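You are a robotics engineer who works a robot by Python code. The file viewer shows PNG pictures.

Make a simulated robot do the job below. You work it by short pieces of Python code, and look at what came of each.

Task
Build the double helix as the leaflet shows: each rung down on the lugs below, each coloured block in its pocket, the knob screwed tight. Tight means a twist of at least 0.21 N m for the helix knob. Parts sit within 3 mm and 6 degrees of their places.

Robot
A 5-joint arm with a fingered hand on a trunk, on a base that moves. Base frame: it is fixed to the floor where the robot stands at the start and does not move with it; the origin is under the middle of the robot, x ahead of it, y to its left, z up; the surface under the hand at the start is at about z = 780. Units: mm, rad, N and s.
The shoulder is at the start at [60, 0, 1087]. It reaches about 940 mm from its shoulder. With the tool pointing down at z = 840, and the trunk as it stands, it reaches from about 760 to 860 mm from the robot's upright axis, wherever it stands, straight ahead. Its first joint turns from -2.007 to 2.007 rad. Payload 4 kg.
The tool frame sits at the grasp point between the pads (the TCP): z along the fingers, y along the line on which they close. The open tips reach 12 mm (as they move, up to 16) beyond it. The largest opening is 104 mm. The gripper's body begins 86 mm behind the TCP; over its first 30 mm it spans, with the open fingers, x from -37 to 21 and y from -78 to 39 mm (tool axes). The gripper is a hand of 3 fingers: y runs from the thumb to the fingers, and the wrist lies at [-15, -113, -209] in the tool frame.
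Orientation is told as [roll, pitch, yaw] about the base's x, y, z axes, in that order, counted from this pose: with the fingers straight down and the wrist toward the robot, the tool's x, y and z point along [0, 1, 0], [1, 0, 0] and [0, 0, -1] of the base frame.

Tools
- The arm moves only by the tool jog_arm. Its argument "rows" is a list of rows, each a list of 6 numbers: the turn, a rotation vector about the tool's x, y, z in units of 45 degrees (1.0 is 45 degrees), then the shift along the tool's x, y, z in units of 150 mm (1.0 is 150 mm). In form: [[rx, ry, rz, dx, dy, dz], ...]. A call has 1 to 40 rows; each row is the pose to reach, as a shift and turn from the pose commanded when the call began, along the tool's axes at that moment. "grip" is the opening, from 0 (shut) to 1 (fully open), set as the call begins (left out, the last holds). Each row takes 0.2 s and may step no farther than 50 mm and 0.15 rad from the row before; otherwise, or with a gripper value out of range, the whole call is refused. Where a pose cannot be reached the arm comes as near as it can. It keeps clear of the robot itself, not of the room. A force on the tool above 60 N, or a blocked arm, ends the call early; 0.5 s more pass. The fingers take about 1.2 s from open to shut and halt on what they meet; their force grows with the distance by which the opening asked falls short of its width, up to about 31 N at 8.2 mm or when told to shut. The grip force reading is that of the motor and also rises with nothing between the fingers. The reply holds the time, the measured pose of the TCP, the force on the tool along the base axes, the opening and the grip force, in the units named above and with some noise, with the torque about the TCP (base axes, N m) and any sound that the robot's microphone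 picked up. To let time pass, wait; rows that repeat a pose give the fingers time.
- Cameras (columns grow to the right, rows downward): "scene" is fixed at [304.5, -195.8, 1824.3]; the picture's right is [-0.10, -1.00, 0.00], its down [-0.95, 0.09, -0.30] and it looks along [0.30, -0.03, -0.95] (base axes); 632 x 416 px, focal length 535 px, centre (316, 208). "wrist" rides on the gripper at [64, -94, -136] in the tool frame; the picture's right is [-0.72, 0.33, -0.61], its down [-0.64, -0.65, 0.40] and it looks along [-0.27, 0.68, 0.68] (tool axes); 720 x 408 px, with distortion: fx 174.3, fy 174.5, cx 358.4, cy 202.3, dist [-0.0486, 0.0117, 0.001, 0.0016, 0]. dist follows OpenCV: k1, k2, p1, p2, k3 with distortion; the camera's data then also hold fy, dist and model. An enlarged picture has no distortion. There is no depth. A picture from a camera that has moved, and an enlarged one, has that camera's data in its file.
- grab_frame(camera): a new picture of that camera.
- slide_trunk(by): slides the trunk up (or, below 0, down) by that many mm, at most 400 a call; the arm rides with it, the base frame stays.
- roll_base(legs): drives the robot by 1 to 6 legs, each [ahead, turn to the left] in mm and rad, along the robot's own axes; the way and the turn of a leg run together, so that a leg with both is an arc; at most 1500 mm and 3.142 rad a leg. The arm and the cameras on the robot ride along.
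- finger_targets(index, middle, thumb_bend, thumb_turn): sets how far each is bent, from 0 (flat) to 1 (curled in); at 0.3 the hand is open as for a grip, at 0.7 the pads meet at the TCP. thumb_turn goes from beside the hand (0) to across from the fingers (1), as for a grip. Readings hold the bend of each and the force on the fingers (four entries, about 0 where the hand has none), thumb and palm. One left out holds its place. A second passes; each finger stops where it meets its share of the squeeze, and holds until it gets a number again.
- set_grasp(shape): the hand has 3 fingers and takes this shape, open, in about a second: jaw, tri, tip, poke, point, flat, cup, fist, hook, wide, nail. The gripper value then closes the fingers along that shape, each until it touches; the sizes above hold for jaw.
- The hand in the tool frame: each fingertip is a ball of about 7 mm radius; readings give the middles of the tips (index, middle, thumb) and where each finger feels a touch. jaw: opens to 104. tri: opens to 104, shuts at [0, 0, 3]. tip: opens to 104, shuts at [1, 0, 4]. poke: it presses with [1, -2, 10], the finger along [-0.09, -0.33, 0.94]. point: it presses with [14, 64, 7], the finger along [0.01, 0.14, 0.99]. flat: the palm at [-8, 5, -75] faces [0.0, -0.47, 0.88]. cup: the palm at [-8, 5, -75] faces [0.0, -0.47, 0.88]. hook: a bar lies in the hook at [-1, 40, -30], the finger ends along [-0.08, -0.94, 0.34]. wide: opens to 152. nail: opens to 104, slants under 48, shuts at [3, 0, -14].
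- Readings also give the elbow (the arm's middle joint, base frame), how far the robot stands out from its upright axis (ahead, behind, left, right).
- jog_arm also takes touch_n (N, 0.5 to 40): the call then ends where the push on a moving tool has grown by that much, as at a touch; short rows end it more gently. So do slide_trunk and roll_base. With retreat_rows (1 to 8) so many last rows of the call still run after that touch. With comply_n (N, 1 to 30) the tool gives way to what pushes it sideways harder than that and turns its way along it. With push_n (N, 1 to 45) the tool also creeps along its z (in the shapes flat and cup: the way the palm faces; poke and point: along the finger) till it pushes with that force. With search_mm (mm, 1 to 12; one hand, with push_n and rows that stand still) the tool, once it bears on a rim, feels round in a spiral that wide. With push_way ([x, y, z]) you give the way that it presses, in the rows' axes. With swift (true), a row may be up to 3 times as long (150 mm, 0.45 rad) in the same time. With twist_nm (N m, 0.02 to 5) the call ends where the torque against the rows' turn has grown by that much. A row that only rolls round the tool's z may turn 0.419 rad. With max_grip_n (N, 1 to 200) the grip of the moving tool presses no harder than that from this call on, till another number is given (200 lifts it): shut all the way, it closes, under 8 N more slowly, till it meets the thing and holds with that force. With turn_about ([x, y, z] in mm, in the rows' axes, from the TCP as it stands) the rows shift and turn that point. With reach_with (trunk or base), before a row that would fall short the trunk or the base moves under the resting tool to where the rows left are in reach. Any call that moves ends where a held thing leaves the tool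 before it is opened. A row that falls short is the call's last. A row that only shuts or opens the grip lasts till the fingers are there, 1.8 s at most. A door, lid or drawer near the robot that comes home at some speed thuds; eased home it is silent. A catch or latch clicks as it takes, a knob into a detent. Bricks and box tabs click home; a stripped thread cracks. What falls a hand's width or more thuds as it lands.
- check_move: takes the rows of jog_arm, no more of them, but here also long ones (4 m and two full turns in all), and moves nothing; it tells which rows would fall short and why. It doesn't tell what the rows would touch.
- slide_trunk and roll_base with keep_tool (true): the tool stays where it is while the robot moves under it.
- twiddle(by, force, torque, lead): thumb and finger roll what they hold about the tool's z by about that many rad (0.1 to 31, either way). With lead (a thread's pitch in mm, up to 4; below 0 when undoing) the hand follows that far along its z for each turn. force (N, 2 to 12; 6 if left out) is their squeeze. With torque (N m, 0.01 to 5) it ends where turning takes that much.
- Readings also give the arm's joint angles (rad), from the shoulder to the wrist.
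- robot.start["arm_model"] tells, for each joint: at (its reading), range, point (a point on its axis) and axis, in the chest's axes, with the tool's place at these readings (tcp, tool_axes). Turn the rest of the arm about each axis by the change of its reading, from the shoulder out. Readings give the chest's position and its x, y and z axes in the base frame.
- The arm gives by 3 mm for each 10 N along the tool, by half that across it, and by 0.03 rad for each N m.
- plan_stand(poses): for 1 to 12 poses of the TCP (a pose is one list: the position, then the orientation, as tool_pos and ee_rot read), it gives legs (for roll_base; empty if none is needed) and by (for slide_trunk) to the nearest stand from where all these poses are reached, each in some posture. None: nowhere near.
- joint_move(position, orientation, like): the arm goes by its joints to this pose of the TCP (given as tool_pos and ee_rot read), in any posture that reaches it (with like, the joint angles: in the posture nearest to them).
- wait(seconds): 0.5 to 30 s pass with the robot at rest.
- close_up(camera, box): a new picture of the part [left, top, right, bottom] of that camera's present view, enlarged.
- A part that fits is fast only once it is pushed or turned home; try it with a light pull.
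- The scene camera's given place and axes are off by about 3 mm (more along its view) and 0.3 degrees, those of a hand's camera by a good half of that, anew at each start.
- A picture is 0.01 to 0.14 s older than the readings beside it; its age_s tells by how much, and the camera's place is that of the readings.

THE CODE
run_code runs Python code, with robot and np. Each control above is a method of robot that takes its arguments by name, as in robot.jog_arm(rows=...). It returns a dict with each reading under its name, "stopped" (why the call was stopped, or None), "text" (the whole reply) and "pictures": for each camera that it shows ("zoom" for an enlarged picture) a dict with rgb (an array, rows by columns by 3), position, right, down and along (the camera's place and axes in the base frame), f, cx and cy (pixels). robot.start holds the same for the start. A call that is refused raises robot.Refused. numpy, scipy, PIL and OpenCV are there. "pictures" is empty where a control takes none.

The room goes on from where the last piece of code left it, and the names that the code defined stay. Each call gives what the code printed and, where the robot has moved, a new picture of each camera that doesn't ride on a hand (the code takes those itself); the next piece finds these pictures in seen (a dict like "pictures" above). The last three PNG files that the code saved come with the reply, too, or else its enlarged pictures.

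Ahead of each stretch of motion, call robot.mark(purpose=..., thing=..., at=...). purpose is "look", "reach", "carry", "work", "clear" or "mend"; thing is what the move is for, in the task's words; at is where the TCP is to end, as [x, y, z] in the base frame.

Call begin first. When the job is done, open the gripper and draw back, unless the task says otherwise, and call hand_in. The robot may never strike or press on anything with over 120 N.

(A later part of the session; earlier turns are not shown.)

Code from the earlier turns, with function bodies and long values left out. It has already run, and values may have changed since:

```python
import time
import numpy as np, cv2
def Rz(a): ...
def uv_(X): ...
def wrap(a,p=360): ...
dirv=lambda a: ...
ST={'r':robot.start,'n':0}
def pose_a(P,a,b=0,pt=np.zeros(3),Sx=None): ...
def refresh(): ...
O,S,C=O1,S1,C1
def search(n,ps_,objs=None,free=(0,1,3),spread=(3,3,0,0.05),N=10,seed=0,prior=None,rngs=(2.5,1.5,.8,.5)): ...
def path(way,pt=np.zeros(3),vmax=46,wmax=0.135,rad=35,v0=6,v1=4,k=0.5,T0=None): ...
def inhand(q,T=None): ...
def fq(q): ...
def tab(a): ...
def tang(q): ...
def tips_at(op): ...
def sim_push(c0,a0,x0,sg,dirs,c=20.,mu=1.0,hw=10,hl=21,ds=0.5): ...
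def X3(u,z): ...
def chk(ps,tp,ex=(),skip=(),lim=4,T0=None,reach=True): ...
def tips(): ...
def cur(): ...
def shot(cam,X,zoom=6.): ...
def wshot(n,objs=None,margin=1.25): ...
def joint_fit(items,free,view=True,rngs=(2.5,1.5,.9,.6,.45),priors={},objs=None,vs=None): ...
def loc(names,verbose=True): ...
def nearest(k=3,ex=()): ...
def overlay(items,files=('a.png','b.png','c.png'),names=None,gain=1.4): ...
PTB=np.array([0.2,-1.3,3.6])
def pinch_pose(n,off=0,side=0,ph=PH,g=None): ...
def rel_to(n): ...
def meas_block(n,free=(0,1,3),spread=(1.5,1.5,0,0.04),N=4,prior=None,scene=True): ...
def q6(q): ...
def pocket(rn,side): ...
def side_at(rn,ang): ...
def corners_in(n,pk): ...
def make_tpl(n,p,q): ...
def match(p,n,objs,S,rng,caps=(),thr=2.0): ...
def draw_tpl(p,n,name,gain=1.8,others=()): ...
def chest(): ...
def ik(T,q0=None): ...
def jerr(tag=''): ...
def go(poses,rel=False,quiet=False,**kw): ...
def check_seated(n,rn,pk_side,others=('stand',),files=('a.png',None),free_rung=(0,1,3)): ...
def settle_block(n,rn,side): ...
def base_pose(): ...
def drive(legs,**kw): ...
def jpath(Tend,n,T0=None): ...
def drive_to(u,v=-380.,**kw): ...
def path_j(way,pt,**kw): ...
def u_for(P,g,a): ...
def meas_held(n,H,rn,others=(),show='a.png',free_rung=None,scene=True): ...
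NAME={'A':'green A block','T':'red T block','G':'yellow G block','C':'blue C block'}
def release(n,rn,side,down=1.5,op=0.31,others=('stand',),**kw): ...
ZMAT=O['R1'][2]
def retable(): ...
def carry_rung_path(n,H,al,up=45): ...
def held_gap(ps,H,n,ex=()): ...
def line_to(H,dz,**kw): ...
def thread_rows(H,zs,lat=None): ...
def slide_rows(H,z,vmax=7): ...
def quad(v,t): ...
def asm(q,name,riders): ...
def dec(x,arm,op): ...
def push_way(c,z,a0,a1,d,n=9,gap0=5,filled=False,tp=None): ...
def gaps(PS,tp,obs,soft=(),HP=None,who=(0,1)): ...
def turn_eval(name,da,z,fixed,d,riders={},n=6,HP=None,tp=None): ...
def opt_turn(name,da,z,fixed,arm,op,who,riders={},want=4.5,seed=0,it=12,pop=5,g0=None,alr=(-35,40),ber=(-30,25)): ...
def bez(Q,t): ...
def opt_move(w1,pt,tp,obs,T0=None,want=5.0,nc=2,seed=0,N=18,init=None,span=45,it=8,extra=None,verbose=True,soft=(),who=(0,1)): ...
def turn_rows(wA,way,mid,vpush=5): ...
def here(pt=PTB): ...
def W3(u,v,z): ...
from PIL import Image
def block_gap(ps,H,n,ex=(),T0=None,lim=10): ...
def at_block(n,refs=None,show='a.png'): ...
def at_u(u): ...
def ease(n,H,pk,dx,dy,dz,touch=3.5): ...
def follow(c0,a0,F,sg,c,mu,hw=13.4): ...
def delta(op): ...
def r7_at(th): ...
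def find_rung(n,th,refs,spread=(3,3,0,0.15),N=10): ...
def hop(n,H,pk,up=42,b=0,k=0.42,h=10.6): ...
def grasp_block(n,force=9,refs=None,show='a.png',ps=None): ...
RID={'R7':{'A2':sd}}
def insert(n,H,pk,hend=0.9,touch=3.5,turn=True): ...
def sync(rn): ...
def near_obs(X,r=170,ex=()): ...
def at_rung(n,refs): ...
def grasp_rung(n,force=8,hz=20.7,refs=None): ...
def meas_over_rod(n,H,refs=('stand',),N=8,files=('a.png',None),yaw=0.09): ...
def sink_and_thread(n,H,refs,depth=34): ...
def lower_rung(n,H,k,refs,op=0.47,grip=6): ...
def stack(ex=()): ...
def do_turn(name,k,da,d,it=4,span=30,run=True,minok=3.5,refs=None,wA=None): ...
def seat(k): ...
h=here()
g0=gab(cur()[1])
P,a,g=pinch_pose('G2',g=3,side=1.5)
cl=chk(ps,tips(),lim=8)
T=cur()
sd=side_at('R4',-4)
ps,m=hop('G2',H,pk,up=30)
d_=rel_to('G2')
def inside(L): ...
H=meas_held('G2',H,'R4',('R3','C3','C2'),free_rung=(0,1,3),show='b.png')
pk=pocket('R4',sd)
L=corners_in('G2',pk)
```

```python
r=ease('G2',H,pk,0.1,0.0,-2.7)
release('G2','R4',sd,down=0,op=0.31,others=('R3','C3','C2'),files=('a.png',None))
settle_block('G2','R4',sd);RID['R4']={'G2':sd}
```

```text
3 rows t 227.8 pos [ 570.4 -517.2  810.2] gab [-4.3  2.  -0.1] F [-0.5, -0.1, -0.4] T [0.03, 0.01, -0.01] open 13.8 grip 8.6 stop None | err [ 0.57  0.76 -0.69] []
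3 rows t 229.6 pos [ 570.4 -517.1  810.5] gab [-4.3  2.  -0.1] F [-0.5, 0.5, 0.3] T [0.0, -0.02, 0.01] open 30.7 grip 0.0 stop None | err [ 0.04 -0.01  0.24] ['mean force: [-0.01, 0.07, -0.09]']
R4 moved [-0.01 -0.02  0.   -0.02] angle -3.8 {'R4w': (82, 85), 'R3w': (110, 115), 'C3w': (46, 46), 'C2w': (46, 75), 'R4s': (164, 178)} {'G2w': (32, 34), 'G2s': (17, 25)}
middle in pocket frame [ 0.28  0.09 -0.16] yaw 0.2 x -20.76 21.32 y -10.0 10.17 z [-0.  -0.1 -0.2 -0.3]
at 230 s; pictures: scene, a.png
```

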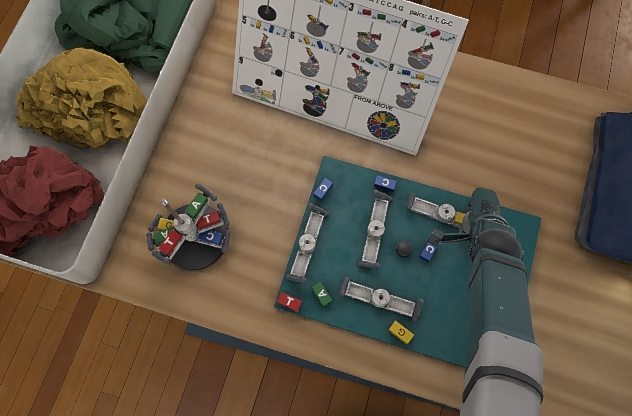

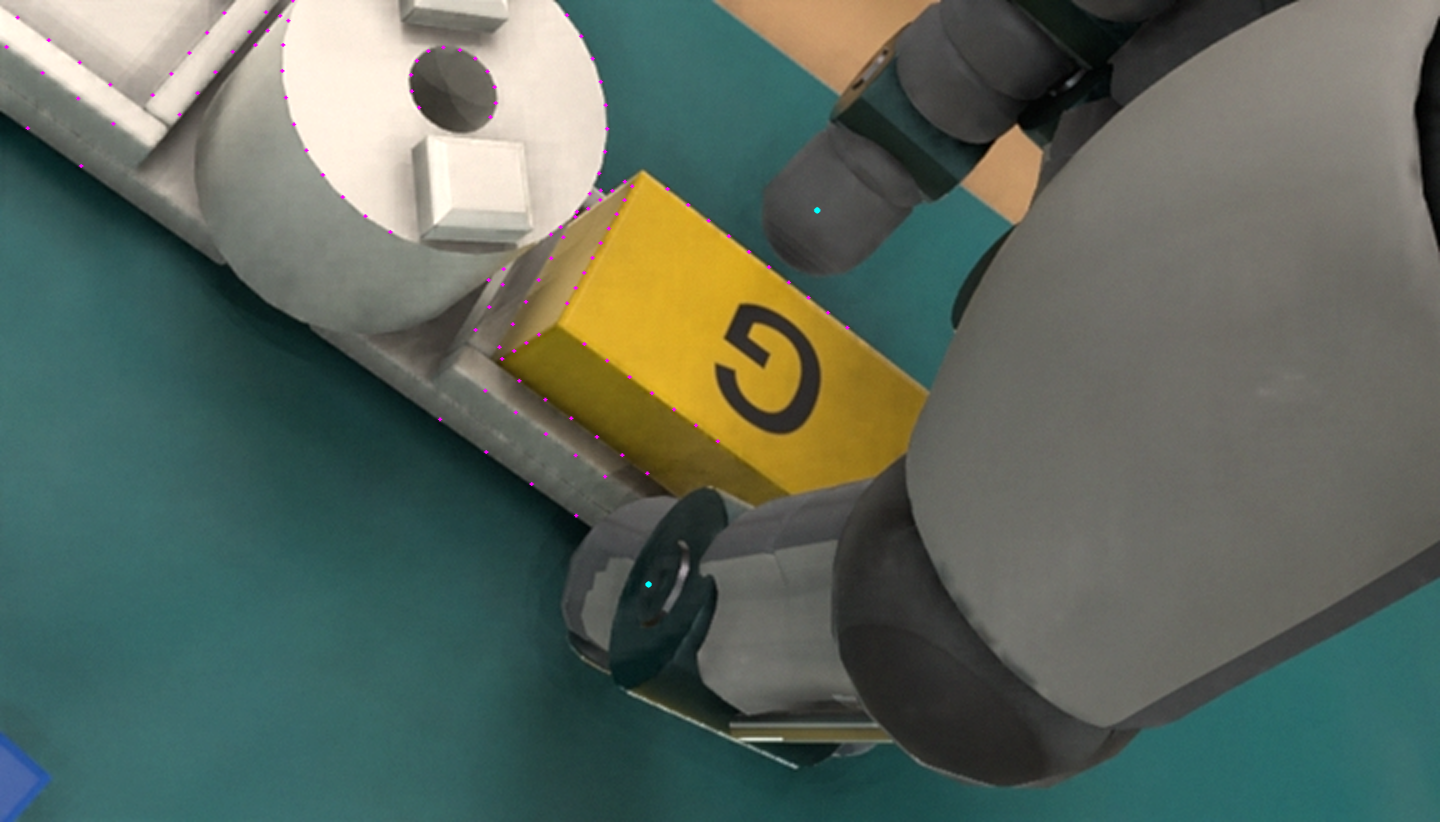

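```python
def follow(c0,a0,F,sg,c,mu,hw=10):
    p=np.array(c0,float);a=np.radians(a0);R2=lambda t:np.array([[np.cos(t),-np.sin(t)],[np.sin(t),np.cos(t)]]);out=[]
    sy=np.sign((R2(-a)@(F[0]-p))[1])
    for f,f2 in zip(F[:-1],F[1:]):
        lo=R2(-a)@(f-p);vp=R2(-a)@(f2-f)
        if abs(lo[1])<=hw+7.05:
            r=np.array([lo[0],sy*hw]);rp=np.array([-r[1],r[0]]);M=np.eye(2)+np.outer(rp,rp)/c**2;Fo=np.linalg.solve(M,vp);fn=-sy*Fo[1]
            if -sy*vp[1]>0:
                if fn<=0 or abs(Fo[0])>mu*fn: Fo=np.array([np.sign(Fo[0])*mu,-sy]);Fo=Fo*vp[1]/(M@Fo)[1]
                p=p+R2(a)@Fo;a+=rp@Fo/c**2
        out.append((p.copy(),np.degrees(a),(R2(-a)@(f2-p))[0]))
    return out
def qblock(n,p,a): return np.r_[X3(p,ZMAT),tab(a)]
n='C3';z=shot('scene',O[n][:3],6);pw=wshot(n);O[n],e=search(n,[z,pw],N=3,spread=(1,1,0,.03))
c0=uv_(O[n][:3]);a0=tang(O[n])%180;print(c0,a0,e)
for x0,dl in((16,0),(16,-12),(16,-24)):
    sim=sim_push(c0,a0,x0,-1,lambda t,s:None if a0+t<0 else a0+t-90-dl,c=20,mu=0.9)
    F=np.array([s_[0] for s_ in sim]);print(x0,dl,'len',len(F)*0.5,'tip',F[0],F[-1],'end',sim[-1][1],round(sim[-1][2]),round(sim[-1][3]))
    for c_,mu in((15,.9),(24,.9),(20,.5)):
        o=follow(c0,a0,F,-1,c_,mu)[-1];print('    ',c_,mu,o[0],round(o[1]),round(o[2]))
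Image.new('RGB',(8,8)).save('a.png')
```

```text
[203.2  267.98] 76.91344252950961 (79, 102, 0.046)
16 0 len 78.0 tip [190.46 287.36] [231.79 228.81] end [224.82 212.02] 0 7
     15 0.9 [218.57 218.27] -47 1
     24 0.9 [229.49 209.57] 23 10
     20 0.5 [224.82 212.02] 0 7
16 -12 len 66.5 tip [190.46 287.36] [235.94 246.66] end [228.94 229.87] 0 7
     15 0.9 [223.54 235.  ] -39 2
     24 0.9 [232.93 227.69] 20 9
     20 0.5 [228.94 229.87] 0 7
16 -24 len 60.5 tip [190.46 287.36] [238.89 260.31] end [231.87 243.55] 0 7
     15 0.9 [226.24 248.36] -32 4
     24 0.9 [235.43 241.54] 18 9
     20 0.5 [231.87 243.55] 0 7
at 230 s; pictures: a.png
```

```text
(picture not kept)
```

```python
for x0,dl in((16,-35),(16,-45),(15,-52)):
    sim=sim_push(c0,a0,x0,-1,lambda t,s:None if a0+t<0 else a0+t-90-dl,c=20,mu=0.9)
    F=np.array([s_[0] for s_ in sim]);print(x0,dl,'len',len(F)*0.5,'tip',F[0],F[len(F)//2],F[-1],'end',sim[-1][1],round(sim[-1][2]),round(sim[-1][3]))
    for c_,mu in((15,.9),(24,.9),(20,.5),(20,1.3)):
        o=follow(c0,a0,F,-1,c_,mu)[-1];print('    ',c_,mu,o[0],round(o[1]),round(o[2]))
```

```text
16 -35 len 57.5 tip [190.46 287.36] [218.36 288.37] [240.82 271.63] end [233.87 254.8 ] 0 7
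     15 0.9 [223.37 260.11] -21 12
     24 0.9 [237.14 252.95] 17 9
     20 0.5 [229.77 254.75] 0 11
     20 1.3 [233.87 254.8 ] 0 7
16 -45 len 62.0 tip [190.46 287.36] [220.13 294.02] [247.07 280.95] end [228.81 264.04] 0 18
     15 0.9 [216.69 266.07] -4 29
     24 0.9 [239.47 262.58] 10 11
     20 0.5 [222.14 261.34] 6 27
     20 1.3 [238.15 264.96] -6 7
15 -52 len 200.5 tip [190.24 286.39] [280.9  273.01] [363.36 216.43] end [223.36 266.82] 4 137
     15 0.9 [215.22 265.97] -25 155
     24 0.9 [237.46 259.84] -26 132
     20 0.5 [220.38 260.36] -24 149
     20 1.3 [231.26 266.13] -28 140
at 230 s; pictures: none, as the robot has not moved
```

```python
def nudge_plan(n,x0,sg,dl,a_end,c=20,gap=5,a0=None):
    c0=uv_(O[n][:3]);a0=tang(O[n])%180 if a0 is None else a0;sy=-sg*np.sign(x0)
    sim=sim_push(c0,a0,x0,sg,lambda t,s:None if sg*(a0+t-a_end)>0 else a0+t-sy*90-dl,c=c,mu=0.9)
    F=np.array([s_[0] for s_ in sim]);st=F[0]+dirv(a0+sy*90)*gap
    return st,F,sim
def nudge_gaps(n,sim,tp,tip,al,be,hz,step=12):
    ss=sim[::step]+[sim[-1]];PS=[pose_a(X3(s_[0],ZMAT+hz),al,be,tp[tip]) for s_ in ss];nb=near_obs(O[n][:3],170,ex=(n,))
    return gaps(PS,tp,[{**nb,n:qblock(n,s_[1],s_[2])} for s_ in ss],soft=(n,),who=(tip//2,))
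st,F,sim=nudge_plan('C3',16,-1,-37,0);tp=tips_at(52);AL=3;HZ=10.5
print(nudge_gaps('C3',sim,tp,0,AL,0,HZ))
h=here(tp[0]);S0=X3(st,ZMAT+HZ)
A=path([(W3(h[0],h[1],h[2]+34),2,0),(S0+[0,0,42],AL,0),(S0,AL,0)],pt=tp[0],rad=[20,24],v0=6,v1=3,k=0.42)
cl=chk(A,tp,lim=7)
m=int(len(F)*0.68);B=path([(X3(f,ZMAT+HZ),AL,0) for f in F[:m:8]]+[(X3(F[m],ZMAT+HZ),AL,0)],pt=tp[0],rad=20,vmax=5,v0=3.5,v1=2.5,T0=A[-1]);print(len(A),len(B))
```

```text
[(4.64, 'ix2/C3'), (5.26, 'ix2/C3'), (6.05, 'ix2/C3'), (7.01, 'ix2/C3'), (8.03, 'ix2/C3'), (8.93, 'ix2/C3'), (9.68, 'ix2/C3'), (9.79, 'md1/C3'), (9.85, 'md1/C3'), (10.05, 'md1/C3'), (10.21, 'md1/C3')]
11 rows; every row is in reach ; gaps {('ix3', 'C3'): (4.8, 24)}
11 9
at 230 s; pictures: scene
```

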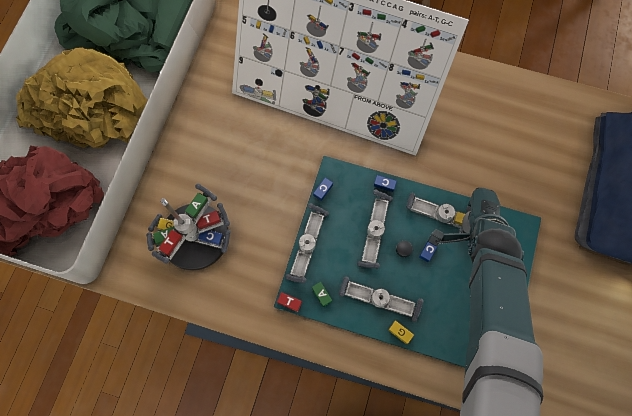

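```python
robot.mark(purpose='reach',thing=NAME['C'],at=list(map(float,A[-1][0])))
r=go(A,grip=0.5);loc(['R4','R3','C2','R5']);tp=tips();print('index',here(tp[0])-[0,0,ZMAT],'planned',st)
def find_block(n,p,a,refs,spread=(5,5,0,0.35),N=24,show='a.png'):
    refresh();O[n]=qblock(n,p,a);loc(refs)
    qw=shot('wrist',O[n][:3]+[0,0,8],4.5);qs=shot('scene',O[n][:3],6)
    O[n],e=search(n,[qw,qs],N=N,spread=spread,rngs=(3.5,2.2,1.2,.7,.5));print(n,uv_(O[n][:3]),'angle %.1f'%tang(O[n]),e)
    T=cur();print('tips in block frame',((T[0]+tips()[[0,2]]@T[1].T-O[n][:3])@Rz(O[n][3])).round(1).tolist())
    overlay([qw,qs],files=(show,'b.png'),names=[n],gain=1.4)
if np.linalg.norm(here(tp[0])[:2]-st)<3.5:
    B=path([(X3(f,ZMAT+HZ),AL,0) for f in F[:m:8]]+[(X3(F[m],ZMAT+HZ),AL,0)],pt=tp[0],rad=20,vmax=5,v0=3.5,v1=2.5)
    robot.mark(purpose='work',thing=NAME['C'],at=list(map(float,B[-1][0])))
    r=go(B,rel=0.6,touch_n=4)
    find_block('C3',sim[m][1],sim[m][2],['R4','R3','R5']);print('predicted',sim[m][1:])
```

```text
11 rows t 232.1 pos [ 515.3 -417.5  804.4] gab [0.7 3.  0. ] F [-0.5, -0.1, 0.9] T [0.0, 0.02, -0.02] open 49.1 grip 0.1 stop None | err [ 1.77 -0.12 -0.79] []
view [ 0.84  0.66 -0.69 -0.26  0.02  1.04] tool shift [-0.41  0.1   0.92] {'R4w': (59, 80), 'R3w': (190, 220), 'C2w': (54, 65), 'R5w': (210, 217)}
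index [185.28 289.86  10.66] planned [185.59 288.5 ]
9 rows t 234.2 pos [ 494.2 -450.6  802.3] gab [-2.8  2.9  0.1] F [0.6, 0.2, 0.8] T [0.0, 0.03, -0.01] open 49.2 grip 0.0 stop None | err [-1.63 -0.45 -0.64] []
view [ 1.08  2.09 -0.45  0.15  1.21  0.86] tool shift [-0.18  1.33  0.64] {'R4w': (129, 158), 'R3w': (201, 224), 'R5w': (166, 170)}
C3 [223.06 259.16] angle 33.6 (67, 105, 0.114)
tips in block frame [[17.4, 17.3, 10.3], [-21.8, -35.8, 11.4]]
predicted (array([225.53, 266.03]), np.float64(22.59162104534437), np.float64(9.617932590351563))
at 234 s; pictures: scene, a.png, b.png
```

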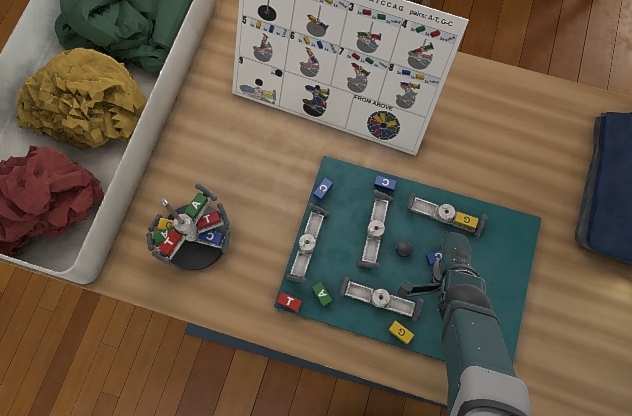

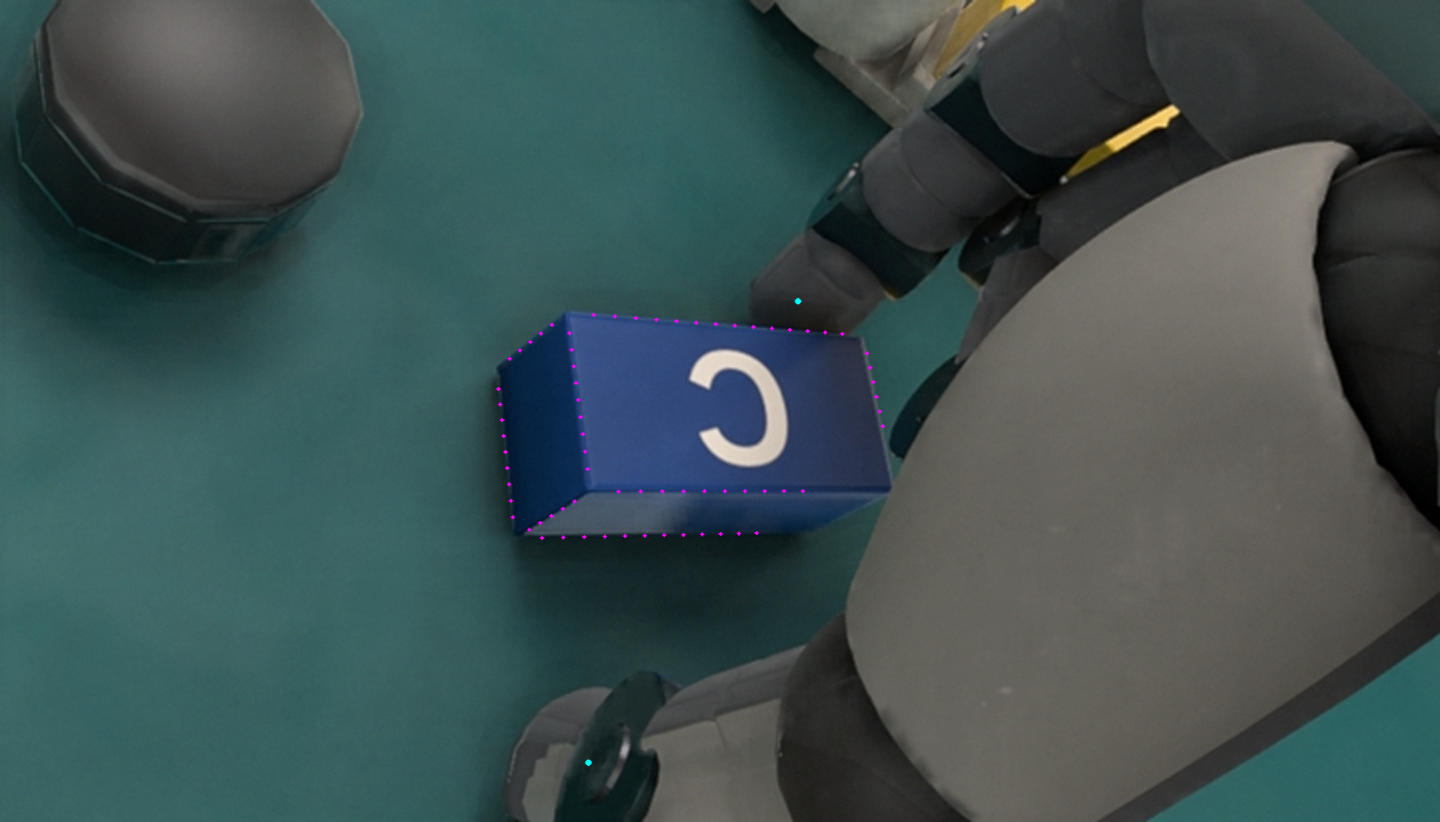

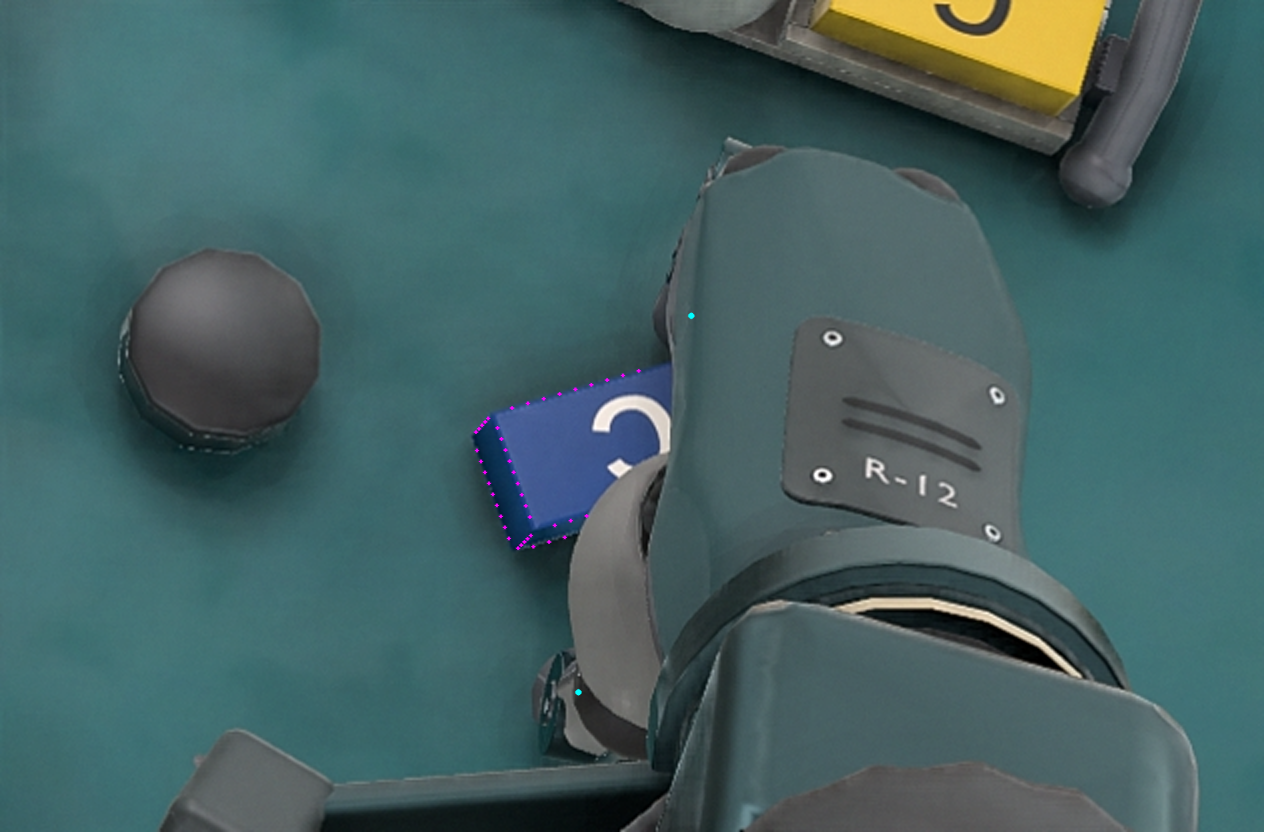

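```python
Fa=F[:m+1]+np.linspace([-0.3,1.3],here(tips()[0])[:2]-F[m],m+1)
best=sorted((np.linalg.norm(o[0]-uv_(O['C3'][:3]))+abs(o[1]-33.6)*0.4,c_,mu,o) for c_ in np.arange(16,28.) for mu in(.3,.4,.5,.6,.7,.8,.9,1.1) for o in[follow(c0,a0,Fa,-1,c_,mu)[-1]])[:3];print(best)
CB,MUB=best[0][1:3]
def cont_push(n,sg,a_end,dl,tip=0,a0=None):
    c1=uv_(O[n][:3]);a1=wrap(tang(O[n]),180) if a0 is None else a0;f=here(tips()[tip])[:2];x0=(f-c1)@dirv(a1);sy=-sg*np.sign(x0)
    sim=sim_push(c1,a1,x0,sg,lambda t,s:None if sg*(a1+t-a_end)>0 else a1+t-sy*90-dl,c=CB,mu=MUB)
    F=np.array([s_[0] for s_ in sim]);print('len',len(F)*0.5,'tip',f,F[0],F[-1],'end',sim[-1][1:]);return F,sim
F2,sim2=cont_push('C3',-1,0,-12);print(nudge_gaps('C3',sim2,tips(),0,AL,0,HZ))
B=path([(X3(f,ZMAT+HZ),AL,0) for f in F2[8:-4:8]]+[(X3(F2[-1],ZMAT+HZ),AL,0)],pt=tips()[0],rad=20,vmax=5,v0=3.5,v1=2.5)
r=go(B,rel=0.7,touch_n=4)
find_block('C3',sim2[-1][1],sim2[-1][2],['R4','R3','R5'],spread=(3,3,0,.2),N=14)
```

```text
[(np.float64(2.5486923203659453), np.float64(24.0), 0.3, (array([224.74, 260.75]), np.float64(33.011718288248545), np.float64(14.983728042464199))), (np.float64(2.7228274989174714), np.float64(23.0), 0.3, (array([223.7 , 260.71]), np.float64(30.986037922325075), np.float64(15.287725026078043))), (np.float64(3.5081764061855), np.float64(22.0), 0.3, (array([222.6 , 260.72]), np.float64(28.893791169501874), np.float64(15.609562583155165)))]
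len 32.0 tip [228.04 283.18] [228.29 282.8 ] [243.18 255.55] end (array([229.65, 238.81]), np.float64(-0.2721201419079139), np.float64(13.450949973589573))
[(9.21, 'ix2/C3'), (9.63, 'ix2/C3'), (10.1, 'ix2/C3'), (10.5, 'ix2/C3'), (10.79, 'ix2/C3'), (10.96, 'ix2/C3'), (10.98, 'ix2/C3')]
7 rows t 236.1 pos [ 463.9 -456.3  804.8] gab [-4.5  3.  -0.1] F [-0.7, 0.5, -0.8] T [0.0, -0.01, 0.0] open 49.2 grip 0.2 stop None | err [ 2.05 -1.39 -0.37] []
view [-0.33  1.51 -0.37 -0.51  0.05  1.42] tool shift [-0.76 -0.02  1.36] {'R4w': (144, 179), 'R3w': (190, 217), 'R5w': (187, 189)}
C3 [229.23 240.84] angle -1.6 (87, 139, 0.119)
tips in block frame [[14.3, 16.7, 11.7], [10.9, -49.2, 12.5]]
at 236 s; pictures: scene, a.png, b.png
```

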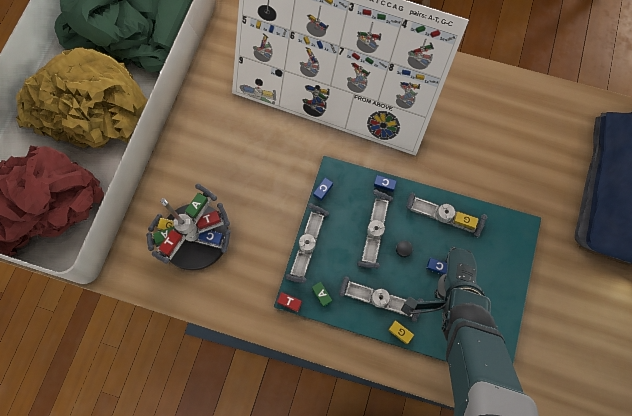

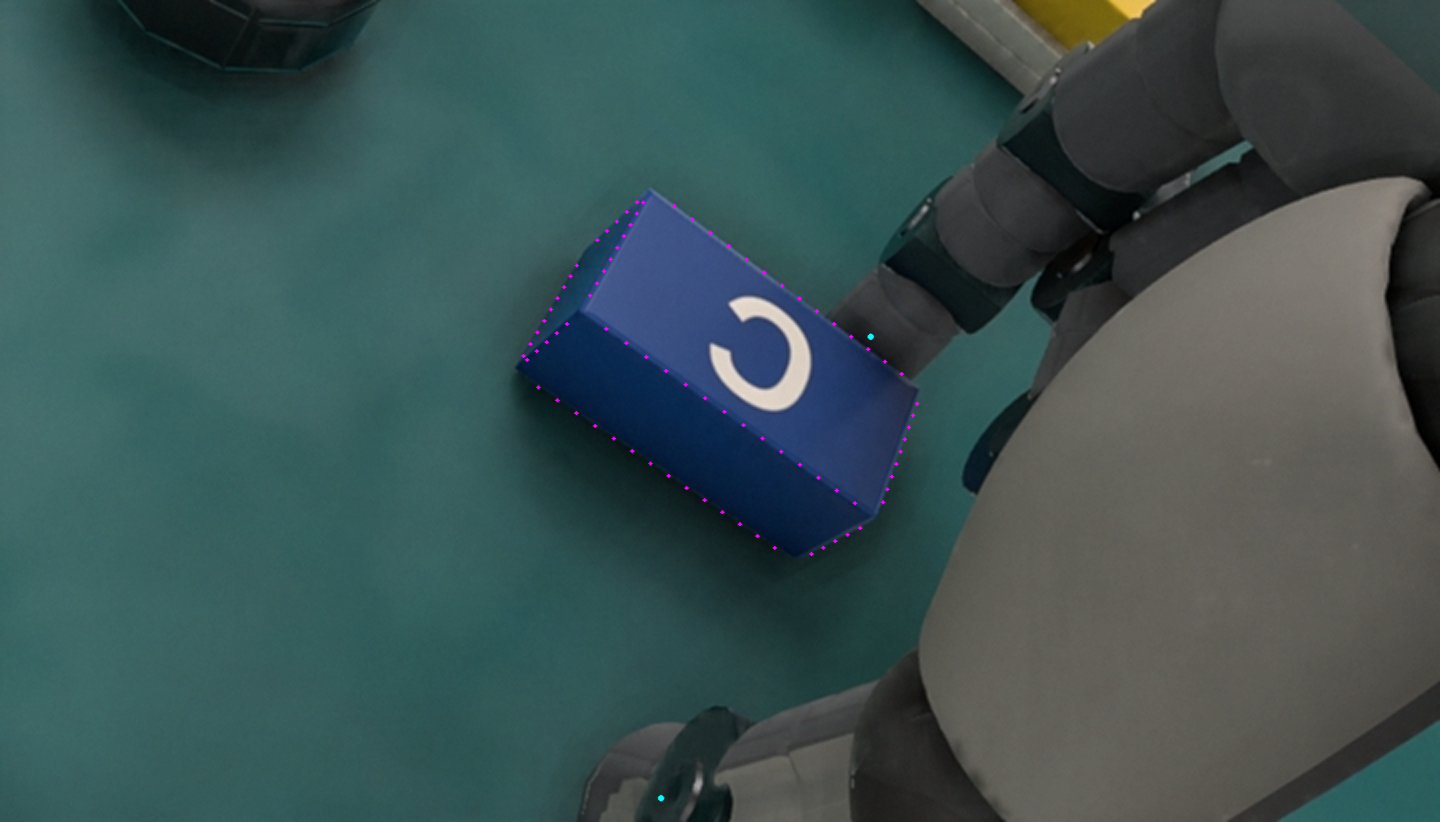

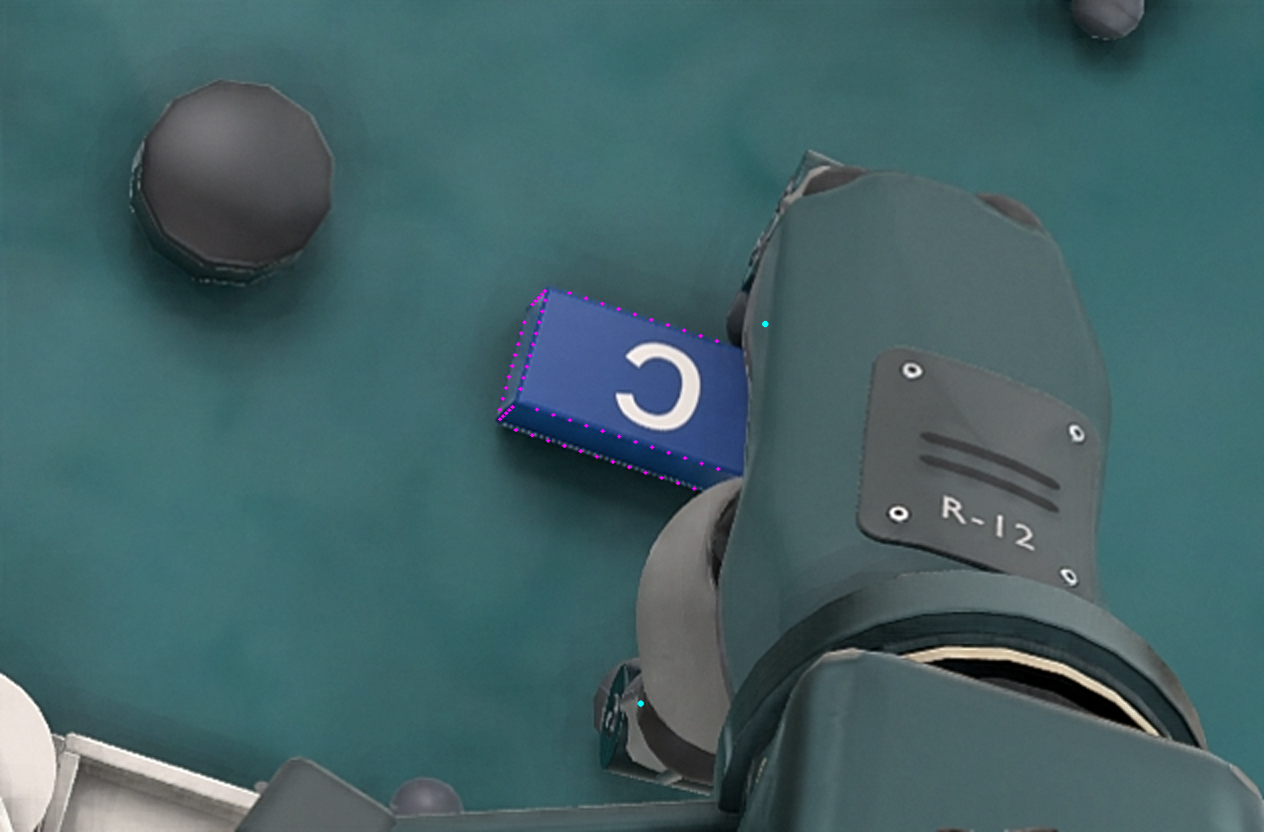

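```python
def grasp_block(n,force=9,refs=None,show='a.png',ps=None):
    r=go(ps or [cur()],rel=True,grip=0.0,max_grip_n=force);time.sleep(0.8 if r['grip_force']>force*0.7 else 1.6);refresh();ST['cmd_n']=-1
    it=loc(refs or nearest(3,ex=(n,)))
    O[n]=np.array(O[n][:4]);O[n][:3]+=Rz(O[n][3])@[0,rel_to(n)[1]+0.5*np.sign((cur()[1][:,1]@Rz(O[n][3]))[1]),0]
    pp=meas_block(n,spread=(1.5,1.5,0,0.05),N=6)
    O[n]=q6(O[n]);o,_,st=joint_fit([(p,[n]) for p in pp],{n:range(6)},view=False,rngs=(.9,.6,.45),priors={n:[1,1,.3,.03,.015,.015]});O[n]=o[n]
    print('pinch in block frame',rel_to(n),'tilt',fq(O[n])[4:],st,'template',make_tpl(n,pp[0],O[n]),'tips',tips()[0],tips()[2])
    if show: draw_tpl(pp[0],n,show)
    return inhand(O[n])
P,a,g=pinch_pose('C3',g=-2,side=1.5,ph=11.8)
ps=path([(P,a,0)],pt=PTB,vmax=9,v0=5,v1=3)
robot.mark(purpose='reach',thing=NAME['C'],at=list(map(float,ps[-1][0])))
r=go(ps,rel=0.6);loc(['R4','R3','R5']);d_=rel_to('C3');print(d_)
if abs(d_[0])<3 and abs(d_[2]-12)<1.6:
    H=grasp_block('C3',force=9,refs=['R4','R3','R5'],show='b.png')
    sd=1-RID['R4']['G2'];pk=pocket('R4',sd)
    ps,m=hop('C3',H,pk,up=36);d_=rel_to('C3')
    if m>3 and abs(d_[0])<3 and abs(d_[1])<1.6 and d_[2]<13.5:
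        robot.mark(purpose='carry',thing=NAME['C'],at=list(map(float,pk[:3]+[0,0,15])))
        r=go(ps)
        H=meas_held('C3',H,'R4',('R3','C2'),free_rung=(3,));pk=pocket('R4',sd);_=corners_in('C3',pk)
```

```text
4 rows t 237.2 pos [ 485.2 -451.1  802.9] gab [-1.7  1.8  0.1] F [0.4, 0.6, 0.3] T [0.01, -0.03, 0.02] open 49.2 grip 0.0 stop None | err [-2.26  0.89 -2.67] []
view [ 0.72  0.35 -1.16  1.28 -0.39  1.25] tool shift [ 1.12 -0.37  1.16] {'R4w': (133, 158), 'R3w': (195, 222), 'R5w': (140, 169)}
[ 0.25  1.36 10.37]
at 237 s; pictures: scene, 1529_zoom.png, 1538_zoom.png, 1539_zoom.png
```

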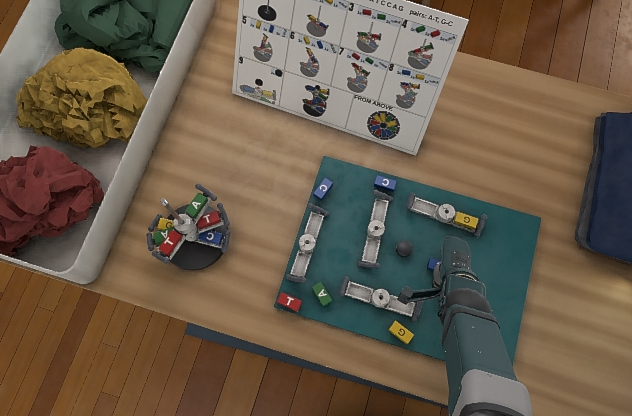

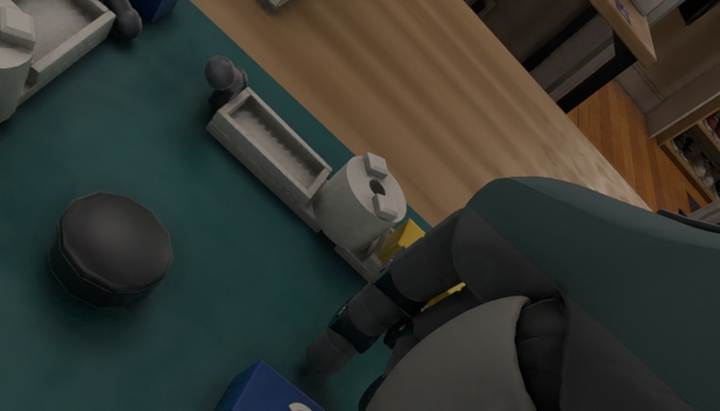

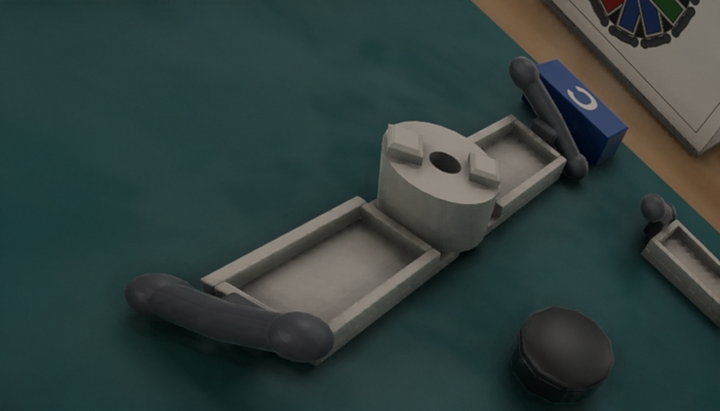

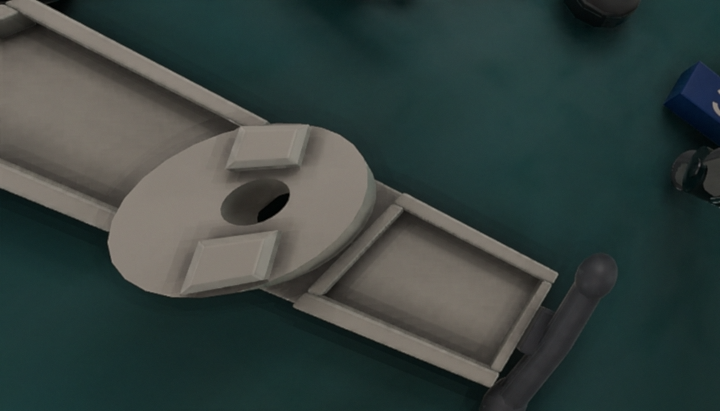

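```python
T=cur()
H=grasp_block('C3',force=9,refs=['R4','R3','R5'],show='b.png',ps=[(T[0]+[0,0,1.6],T[1])])
sd=1-RID['R4']['G2'];pk=pocket('R4',sd)
ps,m=hop('C3',H,pk,up=36);d_=rel_to('C3')
if m>3 and abs(d_[0])<3 and abs(d_[1])<1.6 and d_[2]<13.8:
    robot.mark(purpose='carry',thing=NAME['C'],at=list(map(float,pk[:3]+[0,0,15])))
    r=go(ps)
    H=meas_held('C3',H,'R4',('R3','C2'),free_rung=(3,));pk=pocket('R4',sd);_=corners_in('C3',pk)
```

```text
1 rows t 237.9 pos [ 486.4 -450.9  804.8] gab [-1.7  1.9  0.1] F [-0.4, 0.7, 0.0] T [-0.01, -0.02, 0.02] open 34.2 grip 0.0 stop None | err [-0.57  1.01 -1.1 ] []
view [-0.11  0.29 -2.4   1.04 -0.78  1.89] tool shift [ 0.77 -0.94  1.88] {'R4w': (132, 164), 'R3w': (196, 223), 'R5w': (141, 169)}
C3 moved [-0.23  0.06  0.   -1.73] angle -3.3 (54, 82, 0.092)
pinch in block frame [-0.04 -0.29 11.71] tilt [ 0.6  -0.44] {'C3w': (43, 48), 'C3s': (27, 31)} template (165, 49) tips [-0.06 16.12  5.11] [  0.33 -16.84   3.99]
12 rows; every row is in reach ; gaps {}
alpha 5.5 beta 0.0 block tilt [ 3.91 -2.12] block gaps {'R4': (4.5, 22)}
12 rows t 241.3 pos [ 605.2 -443.2  823.2] gab [-2.6  5.6  0.2] F [0.8, 0.7, 0.3] T [0.03, 0.01, 0.0] open 15.9 grip 8.9 stop None | err [-0.89  0.27 -0.56] []
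view [ 0.8  0.4  0.1  0.3 -0.4  1.3] in-hand change [ 0.2  -0.05 -0.34] [ 1.17  0.37 -0.67] {'R4w': (48, 53), 'R3w': (172, 186), 'C2w': (59, 74), 'R4s': (34, 42)} {'C3w': (156, 164), 'C3s': (18, 37)} rung moved [0.   0.   0.   0.04]
middle in pocket frame [-0.03 -0.68 13.21] yaw 0.5 x -21.06 21.0 y -10.86 9.5 z [11.3 11.7 14.8 15.2]
at 241 s; pictures: scene, b.png, a.png
```

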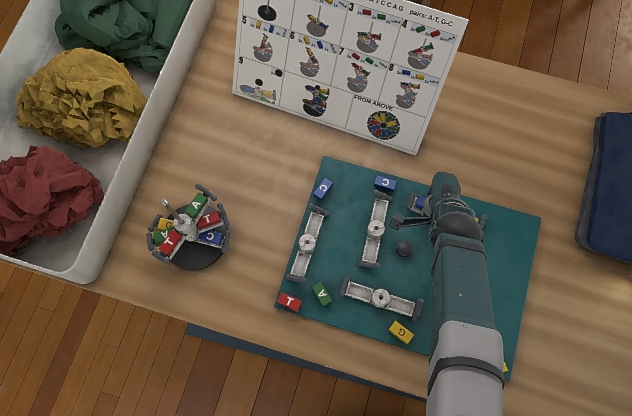

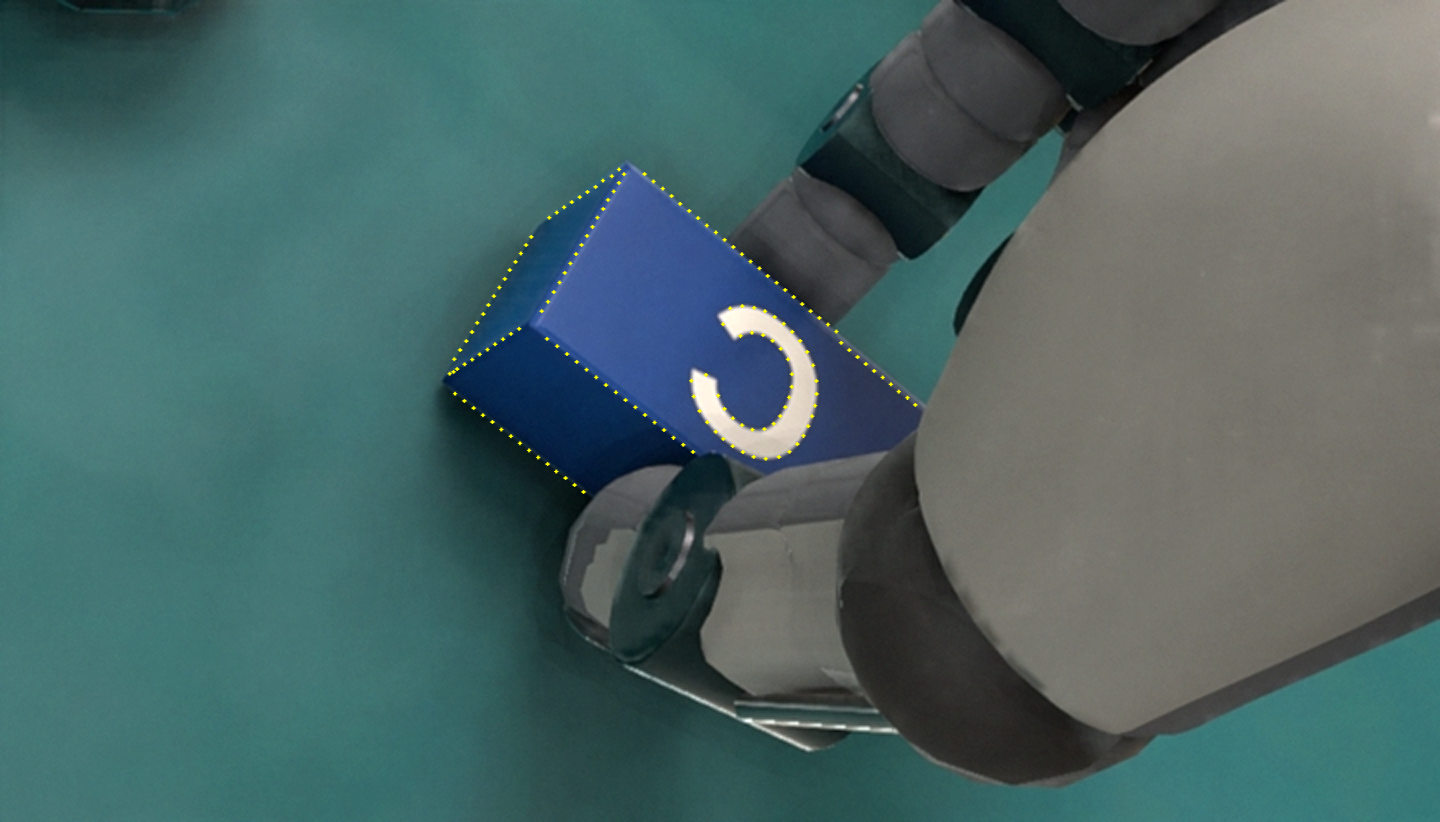

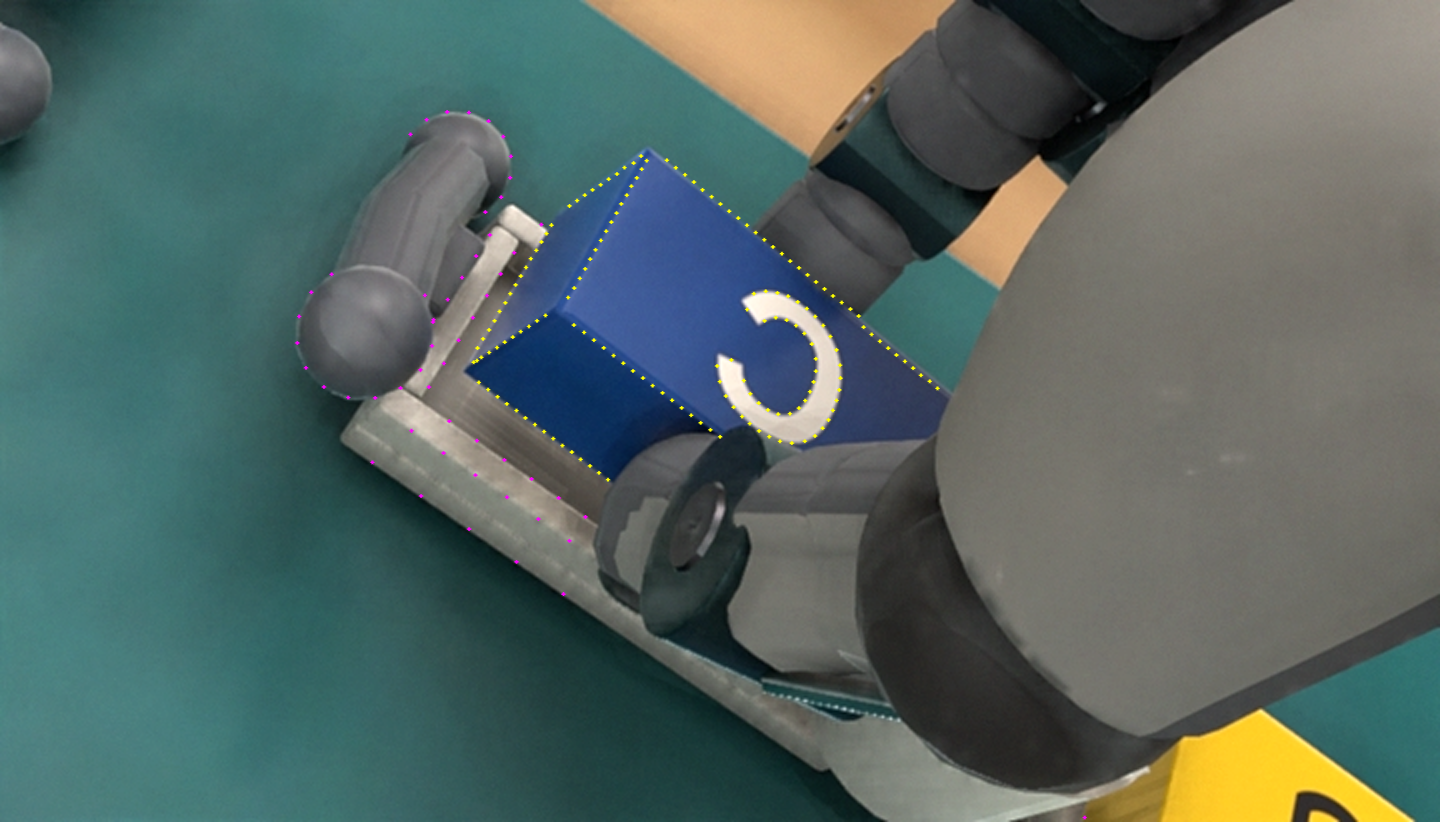

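```python
r=insert('C3',H,pk,hend=0.3)
H=meas_held('C3',H,'R4',('R3','C2'),free_rung=(0,1,3),show='b.png');pk=pocket('R4',sd);L=corners_in('C3',pk)
if inside(L):
    release('C3','R4',sd,down=float(np.clip(L[:,2].min(),0,1.5)),op=0.31,others=('R3','C2'),files=('a.png',None))
```

```text
6 rows t 242.8 pos [ 605.1 -443.2  810.6] gab [-2.6  5.6  0.2] F [0.2, 0.1, 1.0] T [0.0, 0.01, 0.02] open 15.9 grip 9.1 stop None | err [ 0.7   0.93 -0.2 ] []
view [ 1.9  0.6 -0.4 -0.9 -0.2  0.2] in-hand change [ 0.69  0.12 -0.24] [-0.23  3.67  0.76] {'R4w': (39, 43), 'R3w': (176, 182), 'C2w': (60, 72), 'R4s': (25, 35)} {'C3w': (162, 164), 'C3s': (15, 35)} rung moved [-0.36  0.67  0.    0.47]
middle in pocket frame [-1.16  0.39  2.14] yaw -0.6 x -22.02 19.7 y -9.86 10.65 z [-1.1 -0.8  5.1  5.4]
3 rows t 244.3 pos [ 605.7 -443.   811.2] gab [-2.6  5.6  0.3] F [-0.1, -0.1, -0.7] T [0.01, -0.01, 0.02] open 31.1 grip 0.0 stop None | err [ 0.72  0.39 -1.25] ['mean force: [0.01, -0.17, 0.25]']
R4 moved [-0.02  0.01  0.   -0.09] angle -3.4 {'R4w': (37, 43), 'R3w': (174, 182), 'C2w': (56, 71), 'R4s': (22, 38)} {'C3w': (7, 16), 'C3s': (9, 19)}
middle in pocket frame [-0.34  0.8   0.49] yaw -0.6 x -21.45 20.76 y -9.41 11.02 z [0.1 0.6 0.4 0.9]
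at 244 s; pictures: scene, b.png, a.png
```

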